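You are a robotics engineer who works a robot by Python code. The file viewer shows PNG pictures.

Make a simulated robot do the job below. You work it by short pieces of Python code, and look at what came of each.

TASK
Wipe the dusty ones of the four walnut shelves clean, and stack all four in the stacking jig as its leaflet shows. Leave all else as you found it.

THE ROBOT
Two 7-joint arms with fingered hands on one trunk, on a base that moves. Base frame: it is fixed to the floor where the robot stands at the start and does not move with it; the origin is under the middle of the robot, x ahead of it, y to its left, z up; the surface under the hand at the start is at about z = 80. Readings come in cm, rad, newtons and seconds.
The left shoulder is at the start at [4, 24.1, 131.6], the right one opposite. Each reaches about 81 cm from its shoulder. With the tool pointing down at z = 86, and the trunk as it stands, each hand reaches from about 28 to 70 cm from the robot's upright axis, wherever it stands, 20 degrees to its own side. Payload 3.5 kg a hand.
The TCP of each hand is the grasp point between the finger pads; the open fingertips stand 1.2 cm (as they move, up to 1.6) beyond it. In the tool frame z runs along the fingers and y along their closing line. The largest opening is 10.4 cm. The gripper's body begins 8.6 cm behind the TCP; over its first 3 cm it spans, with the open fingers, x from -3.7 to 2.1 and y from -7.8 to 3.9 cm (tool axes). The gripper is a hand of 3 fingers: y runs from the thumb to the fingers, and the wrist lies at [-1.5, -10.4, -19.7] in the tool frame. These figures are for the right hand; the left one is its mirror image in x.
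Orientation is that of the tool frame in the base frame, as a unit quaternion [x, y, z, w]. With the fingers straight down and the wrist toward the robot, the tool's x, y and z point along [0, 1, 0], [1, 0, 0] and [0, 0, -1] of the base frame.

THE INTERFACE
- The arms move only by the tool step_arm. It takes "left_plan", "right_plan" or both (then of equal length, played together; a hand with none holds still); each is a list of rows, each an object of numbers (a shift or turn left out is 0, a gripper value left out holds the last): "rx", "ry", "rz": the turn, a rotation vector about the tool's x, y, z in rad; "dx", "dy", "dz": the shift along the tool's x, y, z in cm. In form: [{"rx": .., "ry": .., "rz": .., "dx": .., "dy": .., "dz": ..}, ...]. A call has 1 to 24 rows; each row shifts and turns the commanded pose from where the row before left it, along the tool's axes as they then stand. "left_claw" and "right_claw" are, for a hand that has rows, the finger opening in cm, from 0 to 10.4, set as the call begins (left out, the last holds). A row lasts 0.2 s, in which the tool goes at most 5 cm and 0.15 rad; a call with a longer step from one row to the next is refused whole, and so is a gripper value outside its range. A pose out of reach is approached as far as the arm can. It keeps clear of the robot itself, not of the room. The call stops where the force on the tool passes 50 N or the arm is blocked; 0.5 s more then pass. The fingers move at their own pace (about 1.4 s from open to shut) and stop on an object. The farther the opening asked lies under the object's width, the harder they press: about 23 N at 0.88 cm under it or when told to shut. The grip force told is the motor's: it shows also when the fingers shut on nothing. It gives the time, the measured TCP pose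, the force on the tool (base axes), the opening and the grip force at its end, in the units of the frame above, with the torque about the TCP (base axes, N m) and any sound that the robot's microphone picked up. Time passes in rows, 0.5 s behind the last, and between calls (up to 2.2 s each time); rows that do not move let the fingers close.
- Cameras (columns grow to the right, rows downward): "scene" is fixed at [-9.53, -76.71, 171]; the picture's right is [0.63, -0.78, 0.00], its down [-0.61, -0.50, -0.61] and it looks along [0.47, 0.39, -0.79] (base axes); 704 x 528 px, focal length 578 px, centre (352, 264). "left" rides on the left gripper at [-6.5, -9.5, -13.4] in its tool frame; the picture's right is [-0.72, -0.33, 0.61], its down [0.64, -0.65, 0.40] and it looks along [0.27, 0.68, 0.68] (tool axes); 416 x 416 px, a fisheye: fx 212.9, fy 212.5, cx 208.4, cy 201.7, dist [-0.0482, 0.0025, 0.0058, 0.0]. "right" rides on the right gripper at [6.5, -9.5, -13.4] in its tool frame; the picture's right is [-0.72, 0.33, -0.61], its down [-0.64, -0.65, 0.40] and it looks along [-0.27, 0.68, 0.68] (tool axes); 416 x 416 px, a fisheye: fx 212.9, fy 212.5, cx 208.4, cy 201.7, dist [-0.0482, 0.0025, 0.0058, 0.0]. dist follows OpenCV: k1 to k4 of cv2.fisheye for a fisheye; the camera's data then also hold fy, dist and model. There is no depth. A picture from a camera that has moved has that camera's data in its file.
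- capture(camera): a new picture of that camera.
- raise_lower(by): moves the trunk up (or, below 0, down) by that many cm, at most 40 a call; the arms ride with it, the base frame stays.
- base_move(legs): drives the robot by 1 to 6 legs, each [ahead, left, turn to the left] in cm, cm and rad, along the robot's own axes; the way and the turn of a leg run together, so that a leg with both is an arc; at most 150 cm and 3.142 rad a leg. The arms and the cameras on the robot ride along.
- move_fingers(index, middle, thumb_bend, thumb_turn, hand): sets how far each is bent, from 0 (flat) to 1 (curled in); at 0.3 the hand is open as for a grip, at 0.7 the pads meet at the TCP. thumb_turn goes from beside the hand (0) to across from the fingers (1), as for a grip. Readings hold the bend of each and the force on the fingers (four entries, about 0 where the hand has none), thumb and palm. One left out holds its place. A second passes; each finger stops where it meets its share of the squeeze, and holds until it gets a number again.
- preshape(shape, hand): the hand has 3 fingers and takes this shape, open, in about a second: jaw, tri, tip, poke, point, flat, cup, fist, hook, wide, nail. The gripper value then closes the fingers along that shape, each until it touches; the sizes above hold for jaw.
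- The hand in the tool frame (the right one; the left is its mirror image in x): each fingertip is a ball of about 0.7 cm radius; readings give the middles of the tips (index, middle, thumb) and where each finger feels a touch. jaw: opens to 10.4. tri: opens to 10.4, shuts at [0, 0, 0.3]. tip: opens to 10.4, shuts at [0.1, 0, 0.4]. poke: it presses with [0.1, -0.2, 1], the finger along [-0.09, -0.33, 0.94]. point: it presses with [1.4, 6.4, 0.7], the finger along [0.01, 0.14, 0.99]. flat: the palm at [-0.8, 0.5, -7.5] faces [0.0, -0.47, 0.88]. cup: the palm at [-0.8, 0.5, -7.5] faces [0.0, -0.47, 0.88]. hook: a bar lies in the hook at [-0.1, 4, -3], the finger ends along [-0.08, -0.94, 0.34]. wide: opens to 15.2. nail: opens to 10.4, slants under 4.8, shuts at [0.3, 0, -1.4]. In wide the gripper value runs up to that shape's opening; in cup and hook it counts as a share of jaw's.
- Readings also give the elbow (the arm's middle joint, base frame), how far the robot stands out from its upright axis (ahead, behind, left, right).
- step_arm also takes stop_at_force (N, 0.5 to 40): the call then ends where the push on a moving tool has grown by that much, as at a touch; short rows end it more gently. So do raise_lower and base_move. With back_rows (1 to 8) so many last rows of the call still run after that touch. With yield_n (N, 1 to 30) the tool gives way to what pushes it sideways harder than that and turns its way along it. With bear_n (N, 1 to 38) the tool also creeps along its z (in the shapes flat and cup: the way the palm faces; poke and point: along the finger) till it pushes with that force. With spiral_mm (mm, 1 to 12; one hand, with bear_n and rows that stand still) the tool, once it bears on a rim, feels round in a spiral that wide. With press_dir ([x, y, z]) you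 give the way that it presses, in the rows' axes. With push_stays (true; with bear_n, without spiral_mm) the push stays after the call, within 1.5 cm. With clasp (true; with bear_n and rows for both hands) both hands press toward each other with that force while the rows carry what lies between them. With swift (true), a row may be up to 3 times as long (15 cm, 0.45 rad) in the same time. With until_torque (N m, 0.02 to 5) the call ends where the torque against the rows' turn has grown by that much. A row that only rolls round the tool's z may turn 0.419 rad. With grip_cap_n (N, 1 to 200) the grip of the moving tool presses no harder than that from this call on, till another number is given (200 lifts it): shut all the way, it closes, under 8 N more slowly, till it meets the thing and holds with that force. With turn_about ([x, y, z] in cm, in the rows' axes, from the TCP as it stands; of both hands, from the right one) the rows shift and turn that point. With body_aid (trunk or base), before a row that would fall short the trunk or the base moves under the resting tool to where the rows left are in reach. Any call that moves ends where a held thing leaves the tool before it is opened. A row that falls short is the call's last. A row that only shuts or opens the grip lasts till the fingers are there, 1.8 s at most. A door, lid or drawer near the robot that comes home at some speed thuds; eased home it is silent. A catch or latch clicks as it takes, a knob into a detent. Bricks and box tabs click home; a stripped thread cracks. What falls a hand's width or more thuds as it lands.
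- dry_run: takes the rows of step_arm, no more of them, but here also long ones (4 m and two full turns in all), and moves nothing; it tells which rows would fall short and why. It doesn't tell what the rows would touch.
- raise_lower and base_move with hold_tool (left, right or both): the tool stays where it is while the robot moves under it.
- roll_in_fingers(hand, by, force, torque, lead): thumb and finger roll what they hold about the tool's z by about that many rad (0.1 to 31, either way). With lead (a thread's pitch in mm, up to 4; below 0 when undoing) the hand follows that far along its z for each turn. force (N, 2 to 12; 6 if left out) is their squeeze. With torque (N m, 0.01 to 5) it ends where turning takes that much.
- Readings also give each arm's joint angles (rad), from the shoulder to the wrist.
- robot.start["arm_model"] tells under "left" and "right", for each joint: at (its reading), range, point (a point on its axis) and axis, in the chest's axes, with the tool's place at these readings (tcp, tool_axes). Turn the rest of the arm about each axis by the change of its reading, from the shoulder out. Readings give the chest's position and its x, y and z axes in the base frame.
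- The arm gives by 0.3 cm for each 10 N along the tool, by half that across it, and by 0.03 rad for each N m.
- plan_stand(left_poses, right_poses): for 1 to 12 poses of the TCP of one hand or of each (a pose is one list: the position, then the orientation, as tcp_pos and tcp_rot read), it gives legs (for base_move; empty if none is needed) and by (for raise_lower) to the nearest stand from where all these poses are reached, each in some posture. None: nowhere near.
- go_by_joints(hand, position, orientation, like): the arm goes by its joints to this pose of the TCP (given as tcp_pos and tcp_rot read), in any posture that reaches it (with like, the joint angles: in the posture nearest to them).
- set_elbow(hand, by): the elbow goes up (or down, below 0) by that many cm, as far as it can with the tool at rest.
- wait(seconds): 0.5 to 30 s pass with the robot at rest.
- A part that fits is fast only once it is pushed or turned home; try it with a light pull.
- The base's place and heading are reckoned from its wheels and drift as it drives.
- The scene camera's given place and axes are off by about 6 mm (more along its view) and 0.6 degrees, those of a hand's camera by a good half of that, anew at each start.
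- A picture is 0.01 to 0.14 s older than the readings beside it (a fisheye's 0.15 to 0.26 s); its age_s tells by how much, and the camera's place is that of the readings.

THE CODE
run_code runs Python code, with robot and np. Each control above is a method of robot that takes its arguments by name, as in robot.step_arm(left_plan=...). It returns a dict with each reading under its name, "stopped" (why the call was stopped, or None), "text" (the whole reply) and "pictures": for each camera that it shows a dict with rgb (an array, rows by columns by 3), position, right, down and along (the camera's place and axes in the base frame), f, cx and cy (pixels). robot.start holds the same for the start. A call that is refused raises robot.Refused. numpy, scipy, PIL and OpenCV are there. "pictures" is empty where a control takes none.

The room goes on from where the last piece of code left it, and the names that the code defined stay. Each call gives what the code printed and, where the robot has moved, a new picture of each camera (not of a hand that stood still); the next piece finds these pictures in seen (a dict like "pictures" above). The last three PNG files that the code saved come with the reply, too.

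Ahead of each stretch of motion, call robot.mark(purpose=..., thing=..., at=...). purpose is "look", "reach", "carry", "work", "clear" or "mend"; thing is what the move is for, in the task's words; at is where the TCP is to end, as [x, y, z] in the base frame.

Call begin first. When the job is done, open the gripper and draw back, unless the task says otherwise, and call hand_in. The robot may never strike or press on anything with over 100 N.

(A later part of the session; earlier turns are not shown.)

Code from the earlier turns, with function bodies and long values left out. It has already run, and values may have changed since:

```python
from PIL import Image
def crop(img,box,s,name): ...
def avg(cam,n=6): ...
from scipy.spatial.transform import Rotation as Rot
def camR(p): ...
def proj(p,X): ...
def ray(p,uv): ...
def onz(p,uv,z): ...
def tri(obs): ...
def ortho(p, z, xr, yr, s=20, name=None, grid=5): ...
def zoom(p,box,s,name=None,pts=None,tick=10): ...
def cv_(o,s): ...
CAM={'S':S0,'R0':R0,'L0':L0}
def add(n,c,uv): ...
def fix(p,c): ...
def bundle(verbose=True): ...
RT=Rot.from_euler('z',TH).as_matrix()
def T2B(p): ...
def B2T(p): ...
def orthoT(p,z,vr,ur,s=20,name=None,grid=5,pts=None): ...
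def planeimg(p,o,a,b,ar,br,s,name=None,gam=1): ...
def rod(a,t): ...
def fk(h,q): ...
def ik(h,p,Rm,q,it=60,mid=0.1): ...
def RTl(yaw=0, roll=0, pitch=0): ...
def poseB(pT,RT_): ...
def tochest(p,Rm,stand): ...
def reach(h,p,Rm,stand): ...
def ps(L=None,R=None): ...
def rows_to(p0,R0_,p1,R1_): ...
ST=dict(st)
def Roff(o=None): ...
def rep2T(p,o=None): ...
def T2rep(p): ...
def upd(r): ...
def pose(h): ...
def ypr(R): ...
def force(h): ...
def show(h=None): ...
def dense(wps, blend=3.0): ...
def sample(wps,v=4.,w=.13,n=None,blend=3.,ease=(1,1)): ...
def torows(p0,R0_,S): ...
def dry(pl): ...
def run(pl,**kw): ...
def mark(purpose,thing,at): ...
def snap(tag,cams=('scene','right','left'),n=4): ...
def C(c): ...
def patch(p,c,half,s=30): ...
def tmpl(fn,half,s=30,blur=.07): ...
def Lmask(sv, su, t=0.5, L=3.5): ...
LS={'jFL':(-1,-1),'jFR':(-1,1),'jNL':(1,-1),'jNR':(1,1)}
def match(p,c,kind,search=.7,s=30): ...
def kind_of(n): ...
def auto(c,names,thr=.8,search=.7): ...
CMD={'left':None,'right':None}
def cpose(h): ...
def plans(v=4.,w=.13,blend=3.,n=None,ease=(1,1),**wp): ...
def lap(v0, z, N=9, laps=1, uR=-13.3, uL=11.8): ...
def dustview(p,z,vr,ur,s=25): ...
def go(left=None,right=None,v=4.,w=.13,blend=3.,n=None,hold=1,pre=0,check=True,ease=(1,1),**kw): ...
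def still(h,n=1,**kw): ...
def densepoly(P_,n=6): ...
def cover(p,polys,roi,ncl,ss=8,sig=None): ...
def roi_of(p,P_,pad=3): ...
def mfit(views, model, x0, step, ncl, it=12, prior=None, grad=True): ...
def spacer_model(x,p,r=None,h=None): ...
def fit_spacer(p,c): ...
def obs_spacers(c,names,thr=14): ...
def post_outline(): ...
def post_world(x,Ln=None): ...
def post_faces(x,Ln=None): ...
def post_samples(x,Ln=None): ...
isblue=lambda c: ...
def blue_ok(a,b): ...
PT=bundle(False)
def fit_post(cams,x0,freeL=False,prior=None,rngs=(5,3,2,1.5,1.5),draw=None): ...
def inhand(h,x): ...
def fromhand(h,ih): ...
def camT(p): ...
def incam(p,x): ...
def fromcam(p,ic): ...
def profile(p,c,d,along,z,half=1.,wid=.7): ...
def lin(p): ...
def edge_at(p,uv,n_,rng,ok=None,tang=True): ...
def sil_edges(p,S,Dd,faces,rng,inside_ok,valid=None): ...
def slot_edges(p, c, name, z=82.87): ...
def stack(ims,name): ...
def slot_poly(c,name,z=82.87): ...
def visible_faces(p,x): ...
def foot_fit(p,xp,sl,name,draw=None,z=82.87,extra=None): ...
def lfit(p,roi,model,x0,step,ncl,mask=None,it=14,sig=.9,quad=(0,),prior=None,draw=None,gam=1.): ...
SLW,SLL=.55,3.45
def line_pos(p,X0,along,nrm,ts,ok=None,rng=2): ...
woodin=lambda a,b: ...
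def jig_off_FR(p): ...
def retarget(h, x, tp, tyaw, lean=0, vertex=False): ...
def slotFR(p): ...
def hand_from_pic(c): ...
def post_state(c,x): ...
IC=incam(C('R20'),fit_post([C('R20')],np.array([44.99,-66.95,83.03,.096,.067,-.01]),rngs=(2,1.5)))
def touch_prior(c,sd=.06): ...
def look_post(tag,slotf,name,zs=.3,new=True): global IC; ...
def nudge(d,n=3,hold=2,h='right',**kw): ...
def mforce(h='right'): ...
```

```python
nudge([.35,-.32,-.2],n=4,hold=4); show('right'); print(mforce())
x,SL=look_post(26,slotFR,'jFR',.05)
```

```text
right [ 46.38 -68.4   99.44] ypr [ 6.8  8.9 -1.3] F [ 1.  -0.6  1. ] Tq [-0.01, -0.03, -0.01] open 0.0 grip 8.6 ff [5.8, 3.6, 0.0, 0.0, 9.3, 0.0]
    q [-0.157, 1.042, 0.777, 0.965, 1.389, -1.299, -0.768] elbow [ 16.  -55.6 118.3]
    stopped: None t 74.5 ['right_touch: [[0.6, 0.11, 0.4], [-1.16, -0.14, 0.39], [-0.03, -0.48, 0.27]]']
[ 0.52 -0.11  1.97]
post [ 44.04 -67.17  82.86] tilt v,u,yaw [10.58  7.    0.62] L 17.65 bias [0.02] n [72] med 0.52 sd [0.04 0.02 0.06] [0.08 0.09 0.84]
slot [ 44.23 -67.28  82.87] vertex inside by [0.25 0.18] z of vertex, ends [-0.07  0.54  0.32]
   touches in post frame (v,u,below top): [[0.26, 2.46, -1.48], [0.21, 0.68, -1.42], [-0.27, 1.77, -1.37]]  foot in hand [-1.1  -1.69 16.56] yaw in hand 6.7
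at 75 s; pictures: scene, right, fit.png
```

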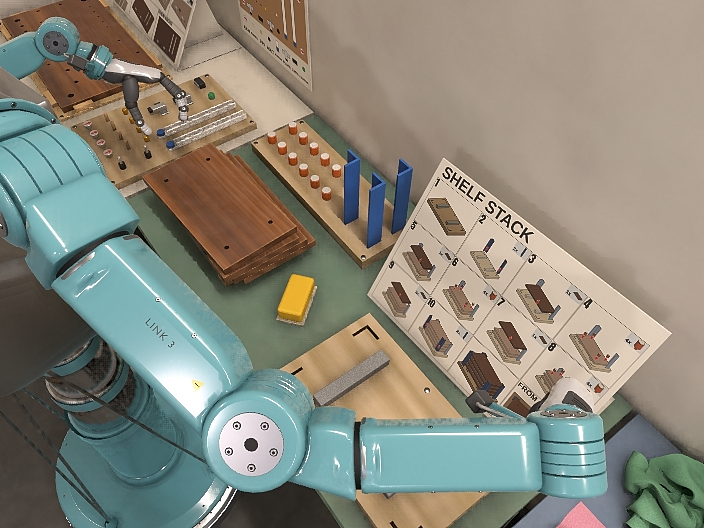

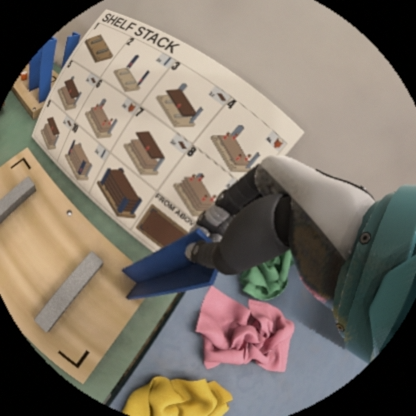

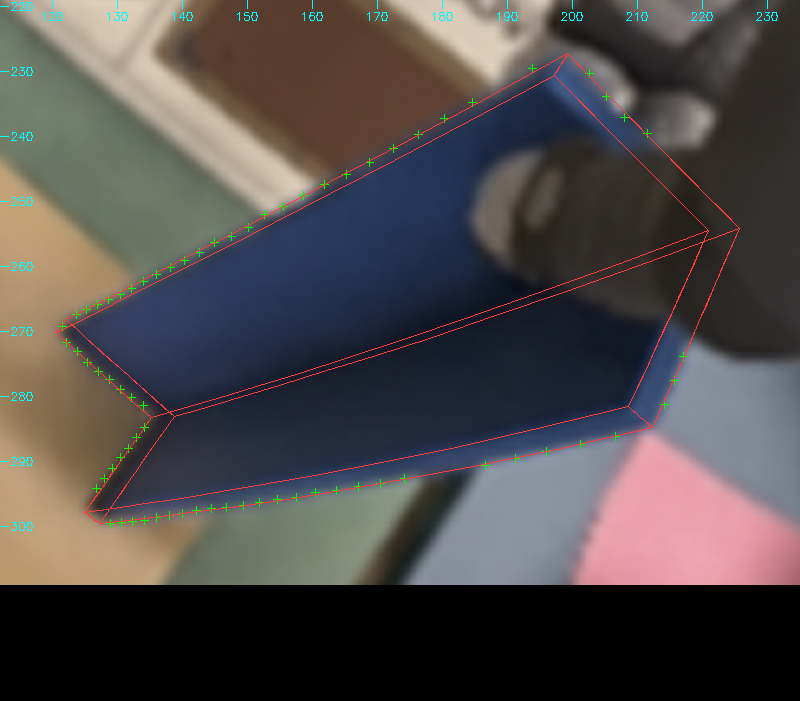

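```python
nudge([.08,-.08,.13],n=3,hold=4); show('right'); print(mforce())
x,SL=look_post(27,slotFR,'jFR',.05)
```

```text
right [ 46.38 -68.45  99.35] ypr [ 6.8  8.9 -1.3] F [-0.2  0.5  0.3] Tq [0.0, 0.0, -0.08] open 0.0 grip 8.8 ff [5.7, 3.6, 0.0, 0.1, 9.1, 0.0]
    q [-0.15, 1.045, 0.771, 0.958, 1.391, -1.299, -0.77] elbow [ 16.  -55.5 118.7]
    stopped: None t 76.0 ['right_touch: [[0.59, 0.07, 0.41], [-1.09, -0.02, 0.32], [0.02, -0.48, 0.24]]']
[0.22 0.05 0.49]
post [ 44.16 -67.22  82.83] tilt v,u,yaw [10.72  7.22  0.32] L 17.65 bias [0.03] n [71] med 0.49 sd [0.03 0.02 0.04] [0.08 0.09 0.79]
slot [ 44.35 -67.31  82.87] vertex inside by [0.25 0.16] z of vertex, ends [-0.1   0.52  0.31]
   touches in post frame (v,u,below top): [[0.22, 2.44, -1.5], [0.33, 0.77, -1.34], [-0.27, 1.82, -1.35]]  foot in hand [-1.05 -1.76 16.56] yaw in hand 7.0
at 76 s; pictures: scene, fit.png
```

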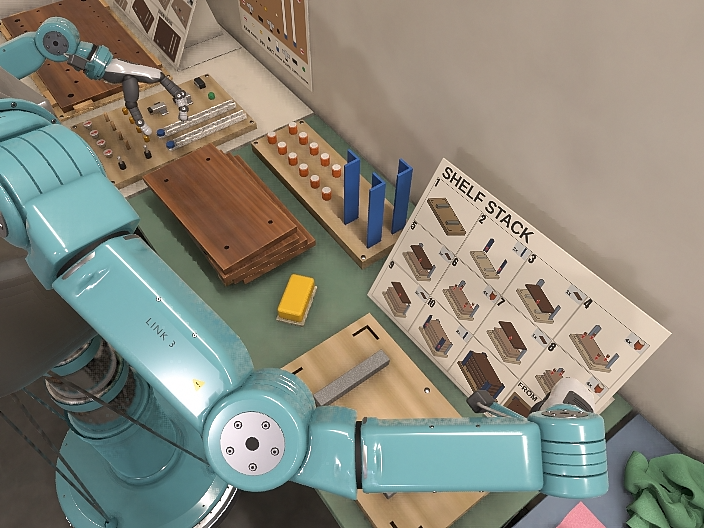

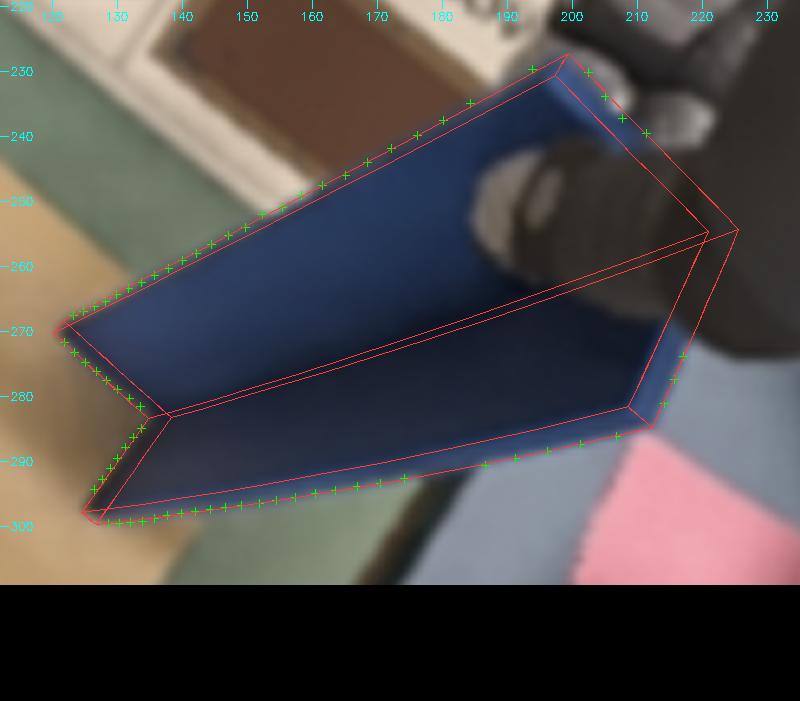

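```python
nudge([.03,-.03,.07],n=2,hold=4); show('right'); print(mforce())
x,SL=look_post(28,slotFR,'jFR',.05)
```

```text
right [ 46.3  -68.53  99.43] ypr [ 6.8  8.9 -1.3] F [ 0.7 -0.6 -1.3] Tq [0.04, -0.04, -0.05] open 0.0 grip 9.1 ff [5.1, 4.0, 0.0, 0.0, 9.1, 0.1]
    q [-0.152, 1.045, 0.775, 0.958, 1.391, -1.302, -0.771] elbow [ 16.1 -55.6 118.7]
    stopped: None t 77.3 ['right_touch: [[0.6, 0.12, 0.41], [-1.09, 0.03, 0.37], [-0.07, -0.57, 0.32]]']
[ 0.29 -0.12 -0.27]
post [ 44.11 -67.13  82.97] tilt v,u,yaw [11.16  7.21  1.04] L 17.65 bias [0.04] n [71] med 0.46 sd [0.04 0.02 0.04] [0.09 0.1  0.75]
slot [ 44.35 -67.25  82.87] vertex inside by [0.3  0.19] z of vertex, ends [0.04 0.69 0.44]
   touches in post frame (v,u,below top): [[0.29, 2.46, -1.52], [0.37, 0.77, -1.4], [-0.33, 1.72, -1.45]]  foot in hand [-0.96 -1.72 16.55] yaw in hand 6.3
at 77 s; pictures: scene, fit.png
```

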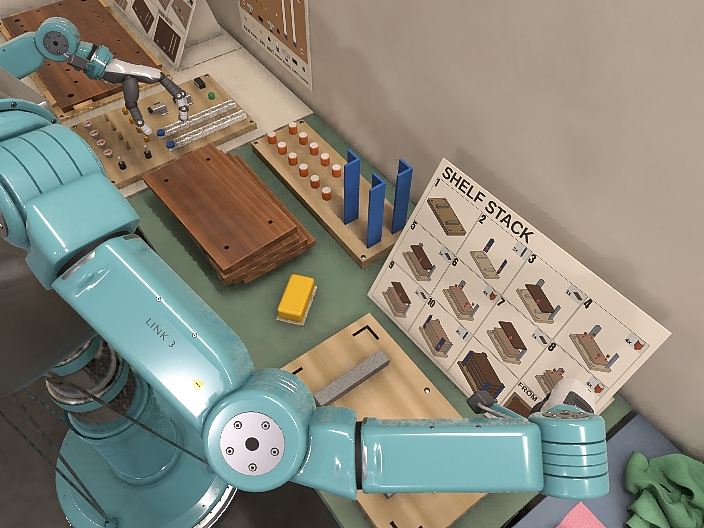

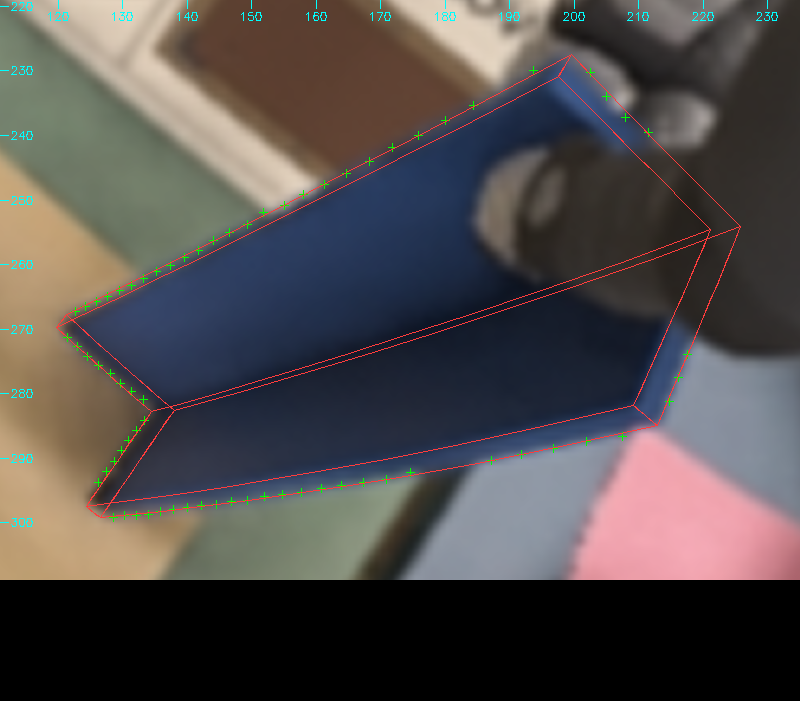

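```python
nudge([.26,-.16,-.02],n=3,hold=3); show('right'); print(mforce())
x,SL=look_post(29,slotFR,'jFR',.05)
Image.fromarray(np.hstack([orthoT(C('R28'),82.87,(39,47),(-70,-62),70,grid=1),orthoT(C('R29'),82.87,(39,47),(-70,-62),70,grid=1)])).save('o1.png')
```

```text
right [ 46.63 -68.6   99.46] ypr [ 6.8  8.9 -1.3] F [ 0.3  0.4 -0.7] Tq [0.03, -0.01, 0.0] open 0.0 grip 9.0 ff [4.8, 4.4, 0.1, 0.0, 9.2, 0.0]
    q [-0.129, 1.056, 0.752, 0.934, 1.395, -1.299, -0.782] elbow [ 16.5 -55.7 118.6]
    stopped: None t 78.6 ['right_touch: [[0.56, 0.03, 0.37], [-1.14, -0.01, 0.41], [-0.06, -0.41, 0.31]]']
[-0.18 -0.02 -0.27]
post [ 44.25 -67.12  82.95] tilt v,u,yaw [11.5   8.34  3.93] L 17.65 bias [0.11] n [74] med 0.39 sd [0.03 0.02 0.04] [0.08 0.09 0.57]
slot [ 44.43 -67.25  82.87] vertex inside by [0.23 0.22] z of vertex, ends [0.01 0.71 0.45]
   touches in post frame (v,u,below top): [[0.22, 2.38, -1.44], [0.28, 0.68, -1.38], [-0.18, 1.74, -1.39]]  foot in hand [-0.8  -1.94 16.58] yaw in hand 3.6
at 79 s; pictures: scene, fit.png, o1.png
```

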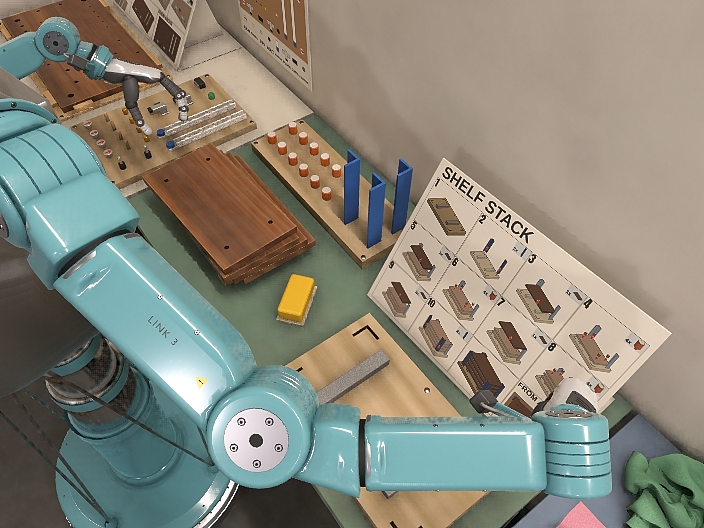

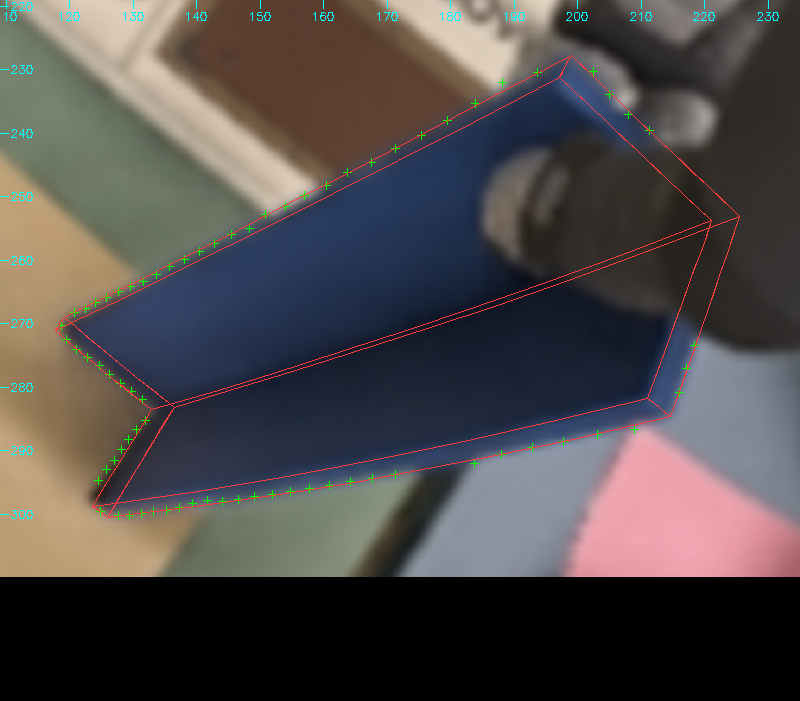

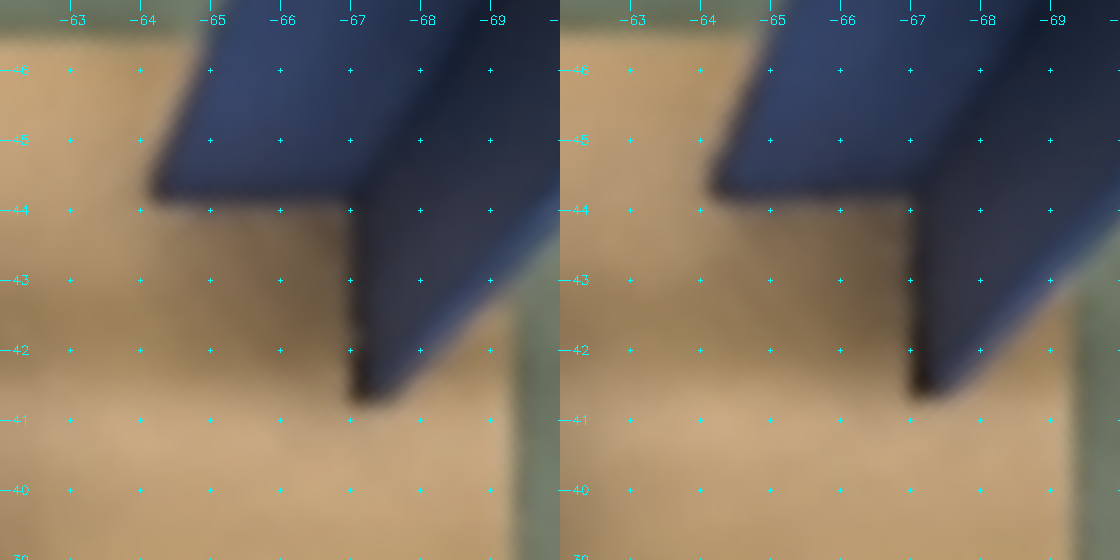

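```python
nudge([0,0,-.3],n=3,hold=4); show('right'); print(mforce())
x,SL=look_post(30,slotFR,'jFR',.05)
Image.fromarray(np.hstack([orthoT(C('R29'),82.87,(39,47),(-70,-62),70,grid=1),orthoT(C('R30'),82.87,(39,47),(-70,-62),70,grid=1)])).save('o1.png')
```

```text
right [ 46.58 -68.61  99.33] ypr [ 6.8  8.9 -1.1] F [0.3 0.5 1.5] Tq [0.05, 0.02, -0.03] open 0.0 grip 9.2 ff [5.3, 4.2, 0.0, 0.1, 9.5, 0.1]
    q [-0.124, 1.054, 0.749, 0.929, 1.395, -1.295, -0.785] elbow [ 16.5 -55.7 118.6]
    stopped: None t 80.1 ['right_touch: [[0.71, 0.17, 0.43], [-1.19, -0.04, 0.38], [-0.13, -0.44, 0.29]]']
[0.33 0.05 2.8 ]
post [ 44.14 -67.17  82.81] tilt v,u,yaw [11.61  8.46  3.17] L 17.65 bias [0.08] n [72] med 0.42 sd [0.03 0.02 0.04] [0.08 0.09 0.6 ]
slot [ 44.27 -67.29  82.87] vertex inside by [0.19 0.21] z of vertex, ends [-0.13  0.56  0.32]
   touches in post frame (v,u,below top): [[0.32, 2.58, -1.5], [0.24, 0.68, -1.35], [-0.24, 1.71, -1.37]]  foot in hand [-0.8  -2.   16.57] yaw in hand 4.4
at 80 s; pictures: scene, fit.png, o1.png
```

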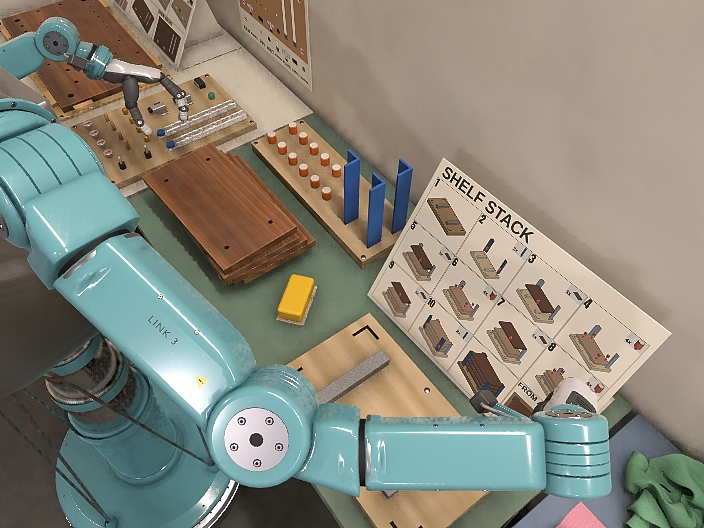

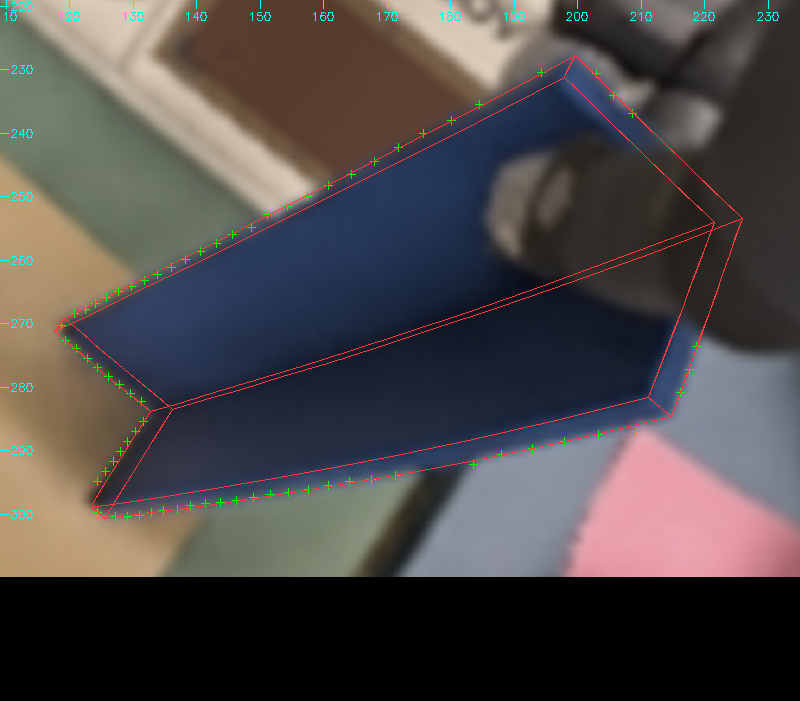

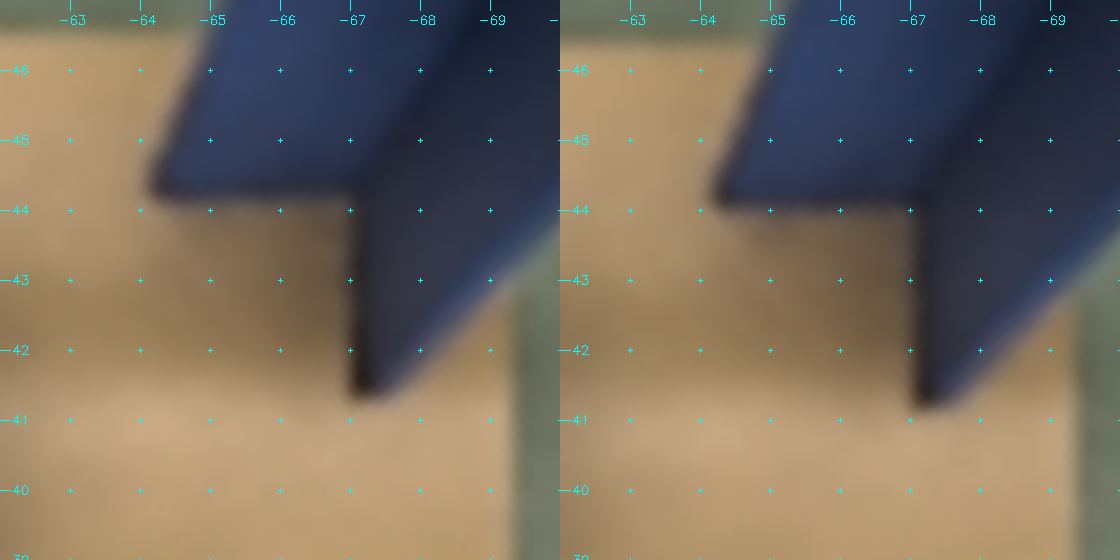

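```python
def arc_about(h,x,tyaw,lean,n=8,dz=0):
    p,R=pose(h); b,_,Rm=post_world(x); Rz=Rot.from_euler('z',tyaw,degrees=True).as_matrix()
    rv=Rot.from_matrix(Rz@Rot.from_rotvec(np.radians(lean)*np.array([1,1,0])/np.sqrt(2)).as_matrix()@Rm.T).as_rotvec()
    return [(b[0]+Rot.from_rotvec(rv*t).apply(p-b[0])+[0,0,dz*t],Rot.from_rotvec(rv*t).as_matrix()@R) for t in np.arange(1,n+1)/n]
W=arc_about('right',x,0,1.0,4,.08); print(W[-1][0],ypr(W[-1][1]))
go(right=W,n=11,hold=5,bear_n=2); show('right'); print(mforce())
x,SL=look_post(31,slotFR,'jFR',.1)
Image.fromarray(np.hstack([orthoT(C('R30'),82.87,(39,47),(-70,-62),70,grid=1),orthoT(C('R31'),82.87,(39,47),(-70,-62),70,grid=1)])).save('o1.png')
```

```text
[ 44.43596594 -65.42474014  99.49337501] [ 3.97663432 -2.94259251  5.2361177 ]
right [ 44.63 -65.49  98.64] ypr [ 4.3 -2.6  5.1] F [ 0.5 -0.1 -0.7] Tq [-0.01, 0.01, 0.01] open 0.07 grip 9.4 ff [5.0, 4.4, 0.0, 0.1, 9.4, 0.0]
    q [-0.401, 0.771, 0.958, 1.497, 1.175, -1.133, -0.586] elbow [  8.5 -53.2 113.4]
    stopped: None t 83.7 ['right_touch: [[0.61, -0.01, 0.42], [-1.16, -0.1, 0.31], [-0.05, -0.47, 0.29]]']
[-0.02  0.21 -0.6 ]
post [ 44.49 -67.34  82.03] tilt v,u,yaw [-0.02 -0.61  1.03] L 17.65 bias [-0.1] n [56] med 0.29 sd [0.12 0.08 0.06] [0.23 0.32 0.78]
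slot [ 44.32 -67.27  82.87] vertex inside by [-0.11 -0.  ] z of vertex, ends [-0.84 -0.84 -0.87]
   touches in post frame (v,u,below top): [[0.19, 2.48, -1.48], [0.19, 0.72, -1.3], [-0.24, 1.8, -1.36]]  foot in hand [-1.12 -1.63 16.6 ] yaw in hand 3.4
at 84 s; pictures: scene, right, fit.png, o1.png
```

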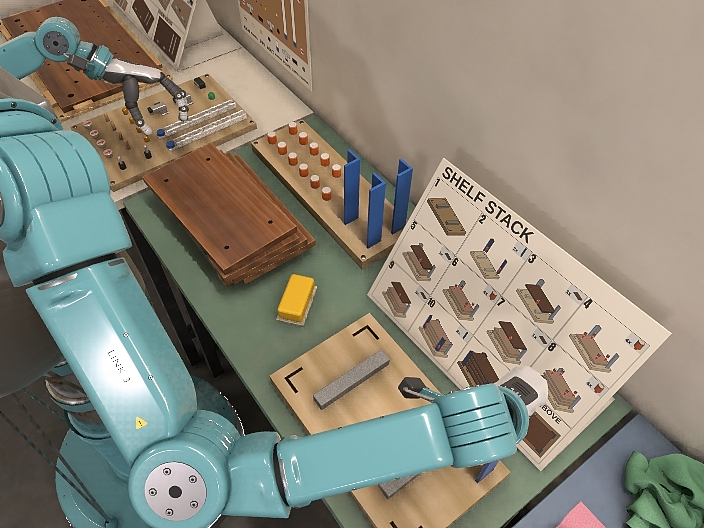

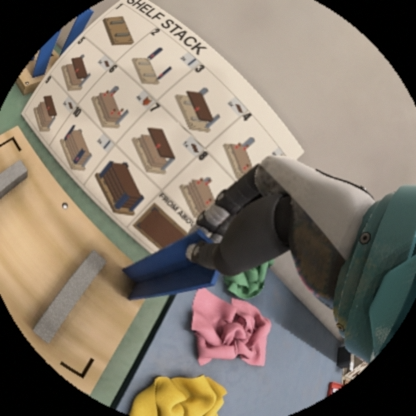

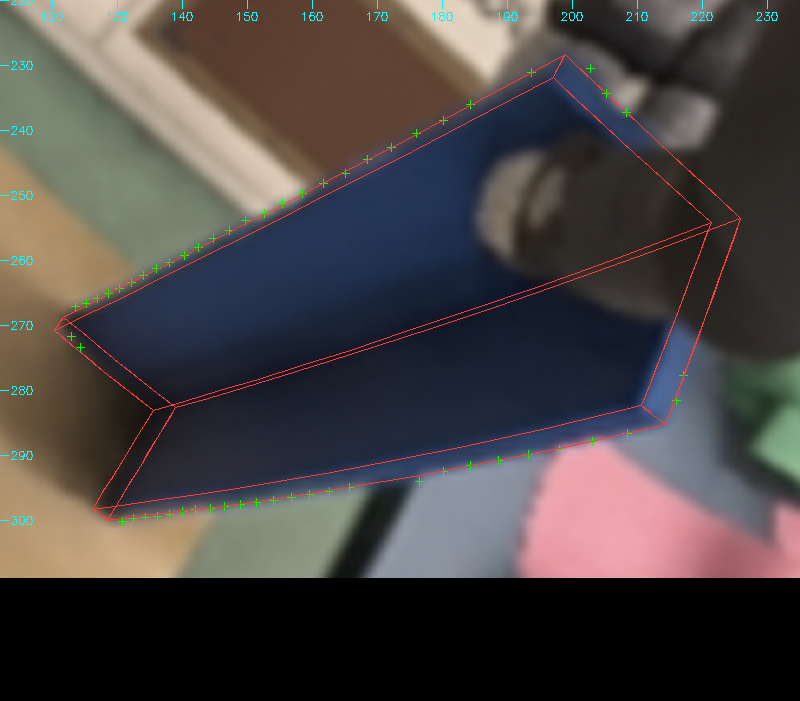

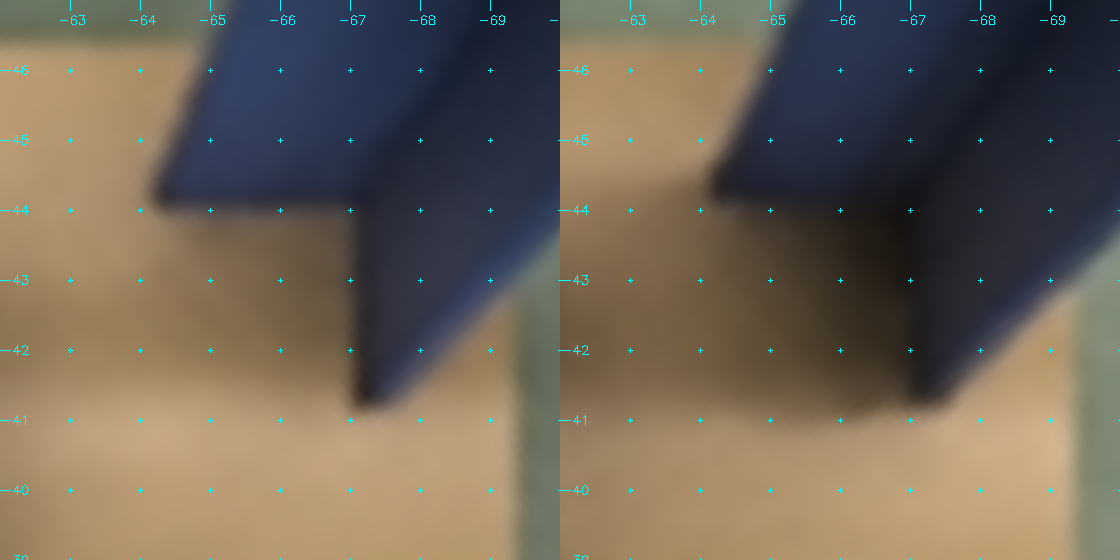

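```python
def downdir(h='right'): return [float(a) for a in pose(h)[1].T@np.array([0,0,-1.])]
p0=pose('right')[0]
nudge([-.05,0,-.6],n=3,hold=6,bear_n=8,press_dir=downdir()); show('right'); print(mforce(),pose('right')[0]-p0); print([l for l in ST['text'].split('\n') if not l.startswith(('left','right_','chest','trunk','robot','stands','clock'))])
x,SL=look_post(32,slotFR,'jFR',.2)
```

```text
right [ 44.55 -65.53  97.49] ypr [ 4.2 -2.7  5.4] F [-0.3  1.1  8.3] Tq [0.02, 0.03, 0.02] open 0.1 grip 8.9 ff [5.6, 5.6, 0.0, 0.1, 11.2, 0.0]
    q [-0.387, 0.759, 0.939, 1.471, 1.175, -1.103, -0.616] elbow [  8.6 -53.  112.7]
    stopped: None t 86.0 ['right_touch: [[0.6, 0.0, 0.35], [-1.27, -0.06, 0.27], [-0.09, -0.5, 0.28]]']
[-0.28  0.55  7.52] [-0.08205244 -0.04204043 -1.15      ]
["right joints allow a turn about the tool's z of: [3.316, -1.222]"]
post [ 44.32 -67.17  80.96] tilt v,u,yaw [0.6  0.27 0.19] L 17.65 bias [0.11] n [51] med 0.29 sd [0.12 0.08 0.05] [0.25 0.35 0.65]
slot [ 44.41 -67.24  82.87] vertex inside by [0.15 0.13] z of vertex, ends [-1.92 -1.88 -1.9 ]
   touches in post frame (v,u,below top): [[0.22, 2.46, -1.52], [0.28, 0.6, -1.34], [-0.24, 1.74, -1.46]]  foot in hand [-0.89 -1.99 16.47] yaw in hand 4.4
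at 86 s; pictures: scene, right, fit.png
```

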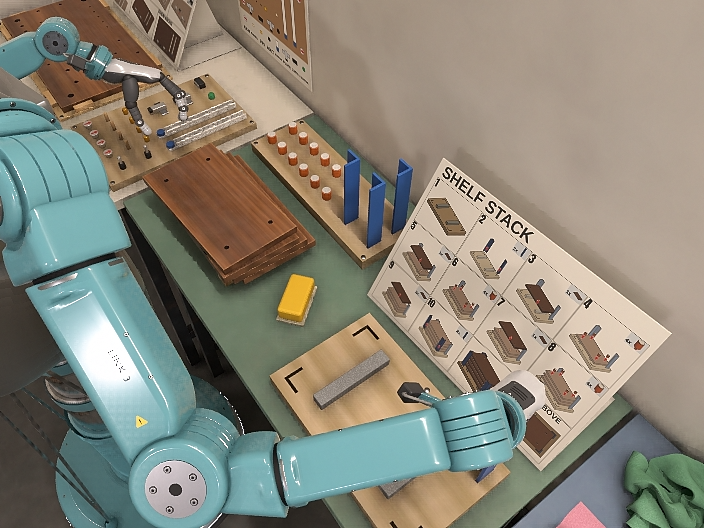

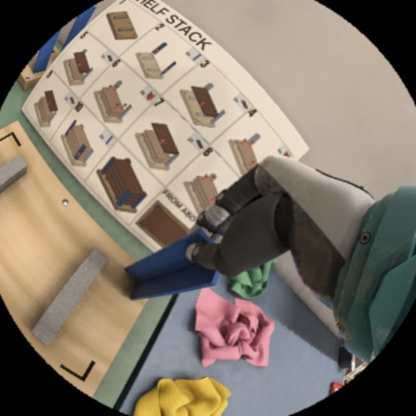

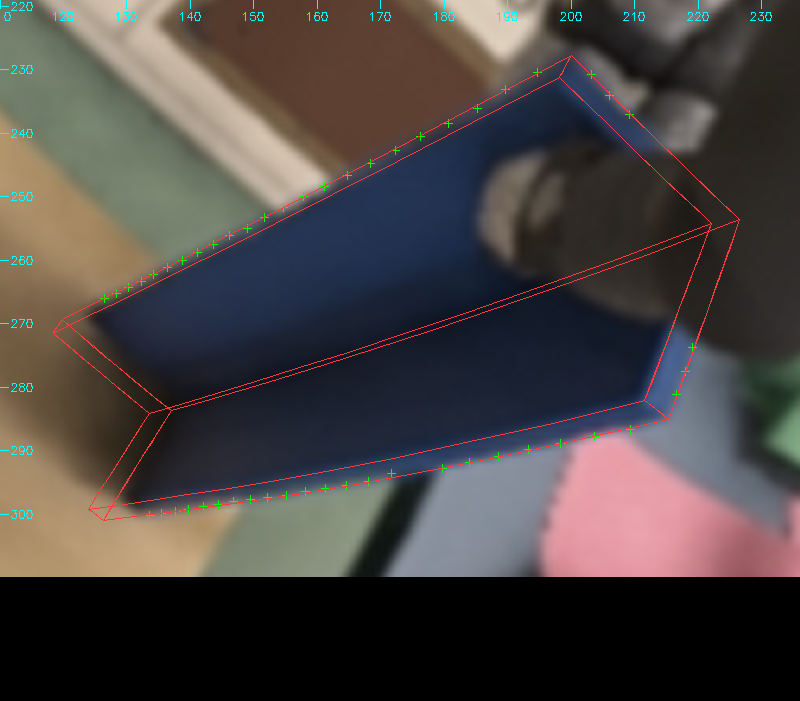

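```python
p0=pose('right')[0]
nudge([0,0,.55],n=4,hold=3); show('right'); print(mforce(),pose('right')[0]-p0)
x,SL=look_post(33,slotFR,'jFR',.2)
```

```text
right [ 44.36 -65.53  97.54] ypr [ 4.2 -2.6  5.1] F [-0.   0.1 -0.2] Tq [-0.01, 0.0, 0.01] open 0.1 grip 9.1 ff [5.2, 4.9, 0.0, 0.0, 10.0, 0.1]
    q [-0.393, 0.761, 0.941, 1.478, 1.173, -1.112, -0.606] elbow [  8.4 -52.7 113. ]
    stopped: None t 87.5 ['right_touch: [[0.63, -0.01, 0.37], [-1.12, -0.12, 0.24], [-0.13, -0.44, 0.34]]']
[0.03 0.48 0.31] [-0.18427043 -0.00666412  0.05      ]
post [ 44.31 -67.25  80.9 ] tilt v,u,yaw [ 0.23 -0.1   0.25] L 17.65 bias [0.03] n [52] med 0.36 sd [0.12 0.08 0.05] [0.24 0.35 0.68]
slot [ 44.28 -67.22  82.87] vertex inside by [0.03 0.04] z of vertex, ends [-1.97 -1.96 -1.98]
   touches in post frame (v,u,below top): [[0.2, 2.49, -1.48], [0.2, 0.74, -1.28], [-0.17, 1.7, -1.45]]  foot in hand [-1.02 -1.81 16.54] yaw in hand 4.2
at 88 s; pictures: scene, fit.png
```

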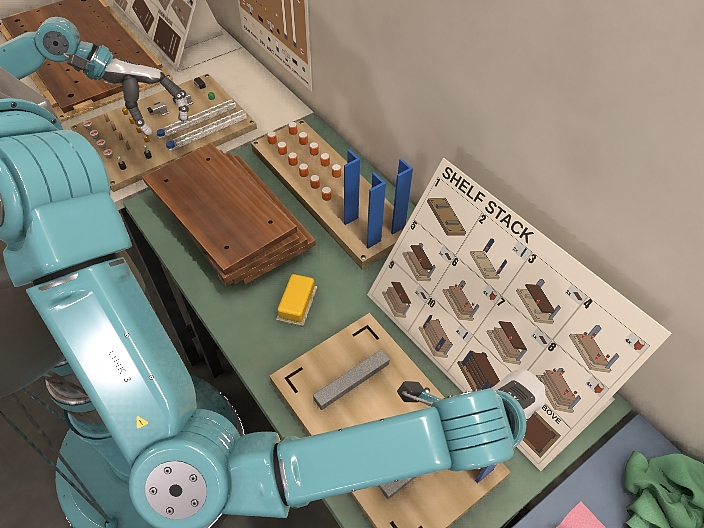

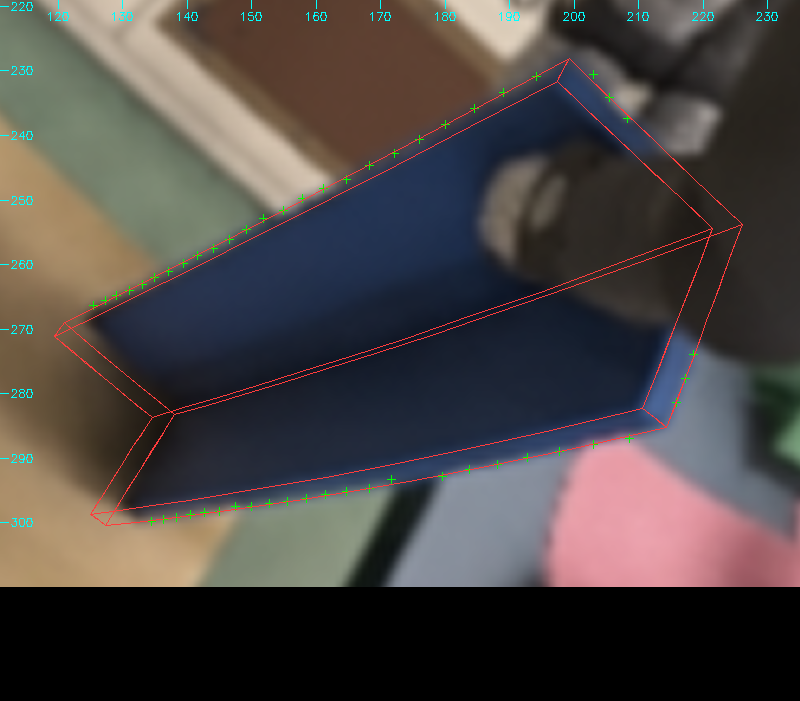

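```python
p0=pose('right')[0]
nudge([0,0,.3],n=3,hold=3); show('right'); print(mforce(),pose('right')[0]-p0)
x,SL=look_post(34,slotFR,'jFR',.2)
```

```text
right [ 44.38 -65.53  97.91] ypr [ 4.2 -2.6  5.1] F [ 0.5 -0.6 -0.5] Tq [0.05, -0.01, 0.0] open 0.09 grip 9.2 ff [5.1, 4.5, 0.1, 0.0, 9.7, 0.0]
    q [-0.394, 0.763, 0.946, 1.485, 1.173, -1.117, -0.6] elbow [  8.2 -53.  113.1]
    stopped: None t 88.8 ['right_touch: [[0.57, -0.02, 0.38], [-1.08, -0.08, 0.34], [-0.01, -0.45, 0.29]]']
[ 0.04  0.19 -0.45] [0.01935418 0.00504139 0.37      ]
post [ 44.27 -67.25  81.28] tilt v,u,yaw [ 0.26 -0.    0.02] L 17.65 bias [0.02] n [52] med 0.26 sd [0.12 0.08 0.05] [0.23 0.34 0.63]
slot [ 44.31 -67.3   82.87] vertex inside by [0.1  0.11] z of vertex, ends [-1.59 -1.58 -1.59]
   touches in post frame (v,u,below top): [[0.19, 2.42, -1.48], [0.25, 0.78, -1.36], [-0.2, 1.81, -1.39]]  foot in hand [-1.02 -1.82 16.56] yaw in hand 4.5
at 89 s; pictures: scene, fit.png
```

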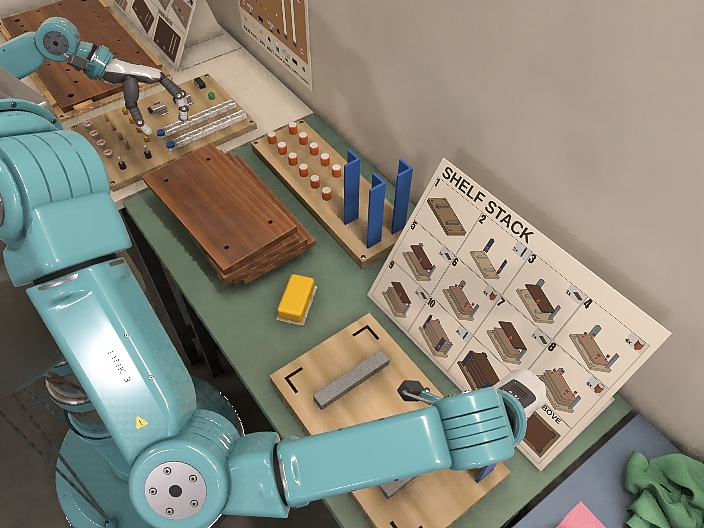

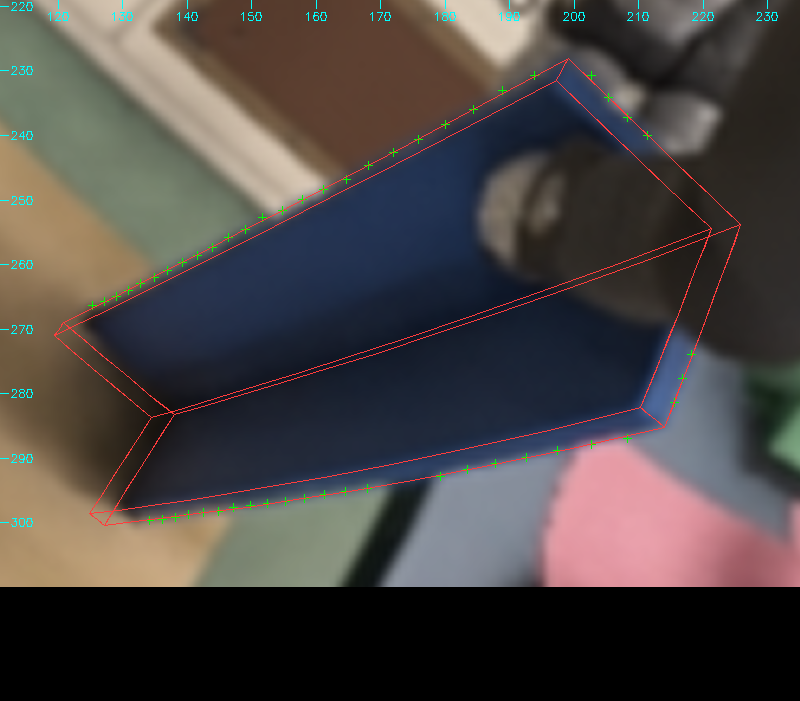

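```python
nudge([0,0,-.5],n=3,hold=9,bear_n=20,press_dir=downdir(),grip_cap_n=200,right_claw=0); show('right'); print(mforce())
x,SL=look_post(35,slotFR,'jFR',.3)
nudge([0,0,1.3],n=5,hold=3,grip_cap_n=9,right_claw=0); show('right'); print(mforce())
x,SL=look_post(36,slotFR,'jFR',.3)
```

```text
right [ 44.69 -65.29  97.3 ] ypr [ 3.8 -3.4  5.9] F [-0.   2.6 19.9] Tq [0.04, 0.04, 0.03] open 0.0 grip 22.5 ff [15.8, 8.9, 0.0, 0.0, 25.7, 0.1]
    q [-0.384, 0.752, 0.93, 1.475, 1.161, -1.086, -0.611] elbow [  8.5 -52.8 113. ]
    stopped: None t 91.4 ['right_touch: [[0.48, 0.1, 0.31], [-1.36, 0.02, 0.41], [-0.13, -0.46, 0.33]]']
[-0.43  2.3  19.41]
post [ 44.32 -67.22  80.81] tilt v,u,yaw [0.53 1.43 1.79] L 17.65 bias [0.15] n [47] med 0.26 sd [0.13 0.1  0.06] [0.26 0.38 3.09]
slot [ 44.31 -67.28  82.87] vertex inside by [0.05 0.13] z of vertex, ends [-2.07 -2.03 -1.98]
   touches in post frame (v,u,below top): [[0.27, 2.43, -1.52], [0.27, 0.58, -1.49], [-0.26, 1.79, -1.56]]  foot in hand [-0.78 -2.3  16.4 ] yaw in hand 2.4
right [ 44.47 -65.58  97.48] ypr [ 3.9 -3.1  5.5] F [0.9 0.2 1.5] Tq [0.03, 0.03, -0.03] open 0.04 grip 9.4 ff [6.1, 3.6, 0.0, 0.0, 9.5, 0.0]
    q [-0.391, 0.754, 0.942, 1.482, 1.164, -1.101, -0.606] elbow [  8.4 -52.7 113. ]
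    stopped: None t 93.1 ['right_touch: [[0.64, 0.06, 0.44], [-1.16, -0.03, 0.43], [-0.15, -0.51, 0.28]]']
[-0.2   0.2   1.55]
post [ 44.47 -67.17  80.96] tilt v,u,yaw [0.66 0.35 4.79] L 17.65 bias [0.18] n [51] med 0.22 sd [0.11 0.08 0.05] [0.25 0.33 0.89]
slot [ 44.36 -67.24  82.87] vertex inside by [-0.06  0.16] z of vertex, ends [-1.92 -1.88 -1.9 ]
   touches in post frame (v,u,below top): [[0.34, 2.41, -1.69], [0.21, 0.62, -1.58], [-0.26, 1.64, -1.54]]  foot in hand [-0.74 -1.85 16.41] yaw in hand -0.6
at 93 s; pictures: scene, right, fit.png
```

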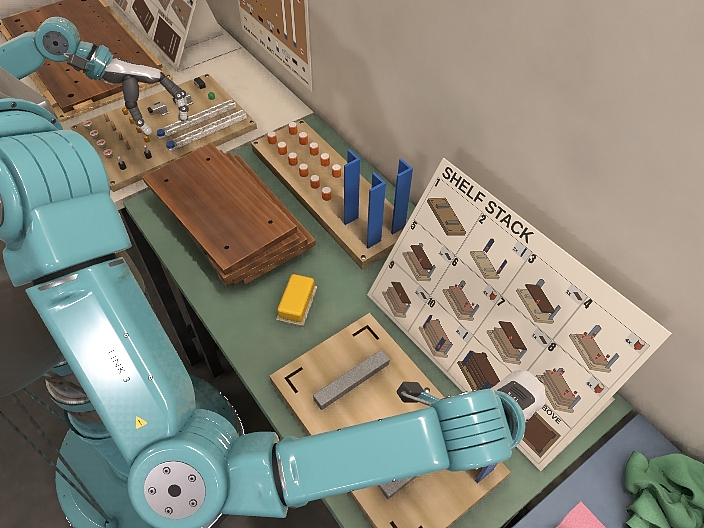

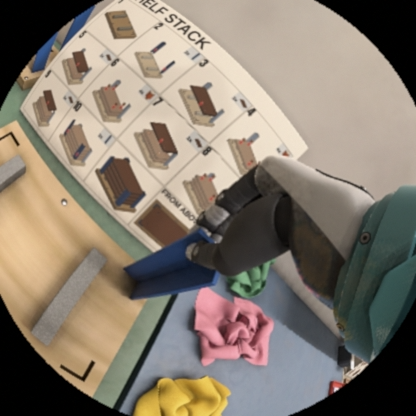

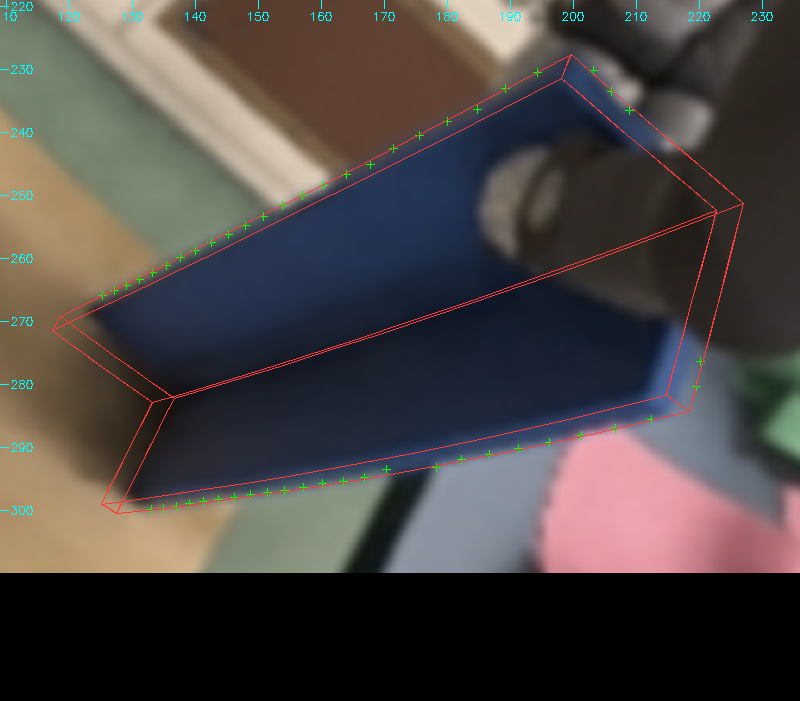

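```python
p0=pose('right')[0]
nudge([0,0,.4],n=3,hold=3); show('right'); f=mforce(); print(f,pose('right')[0]-p0)
```

```text
right [ 44.56 -65.58  97.86] ypr [ 3.9 -3.1  5.5] F [-0.8 -0.5 -0.3] Tq [0.0, -0.01, 0.01] open 0.0 grip 9.2 ff [5.4, 3.1, 0.0, 0.1, 8.6, 0.1]
    q [-0.396, 0.756, 0.948, 1.492, 1.164, -1.108, -0.597] elbow [  8.2 -52.6 112.8]
    stopped: None t 94.4 ['right_touch: [[0.62, 0.15, 0.35], [-1.1, -0.07, 0.4], [-0.01, -0.47, 0.33]]']
[ 0.03  0.27 -0.73] [0.09213521 0.00333206 0.38      ]
at 94 s; pictures: scene
```

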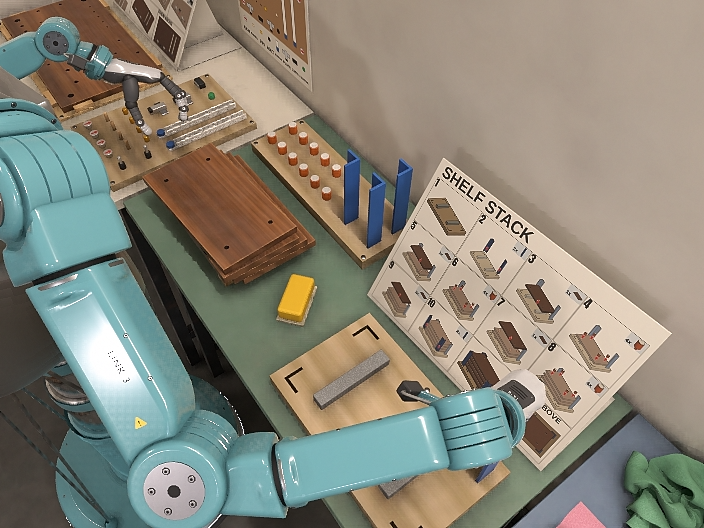

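```python
nudge([-.1,.05,-.35],n=2,hold=0)
mark('clear','corner post',pose('right')[0]+[0,0,5])
still('right',1,right_claw=2.4)
p,R=pose('right')
mark('reach','corner post',(58.58,-12.9,97.35))
go(right=[(p+[0,0,5.5],R,3),((50,-30,104),RTl(0),10),((58.58,-12.9,103),RTl(0),2),((58.58,-12.9,100.6),RTl(0))],v=4.8,hold=2)
show('right'); snap(37,('right','scene'),6)
orthoT(C('R37'),98.5,(54,67),(-24,-9),50,'o1.png',1)
obs=[(n,)+fit_spacer(C('R37'),B2T(PT[n])) for n in ('N3','N4','N5','F3','F4','F5')]
for n,q,r in obs: print(n,(q-B2T(PT[n])).round(2),round(r))
```

```text
right [ 58.47 -12.87 100.62] ypr [ 0.1 -0.  -0.2] F [-0.8  0.5 -0.3] Tq [0.02, -0.02, 0.0] open 2.31 grip 0.0 ff [0.0, 0.1, 0.0, 0.0, 0.1, 0.1]
    q [0.663, 0.337, -0.52, 1.7, 0.154, -1.592, 0.74] elbow [ 30.1 -32.5 109.7]
    stopped: None t 100.1 []
N3 [-0.04 -0.11  0.  ] 7
N4 [-0.02 -0.1   0.  ] 6
N5 [-0.03 -0.06  0.  ] 11
F3 [-0.03 -0.08  0.  ] 9
F4 [-0.03 -0.05  0.  ] 9
F5 [-0.06 -0.04  0.  ] 10
at 100 s; pictures: scene, right, o1.png
```

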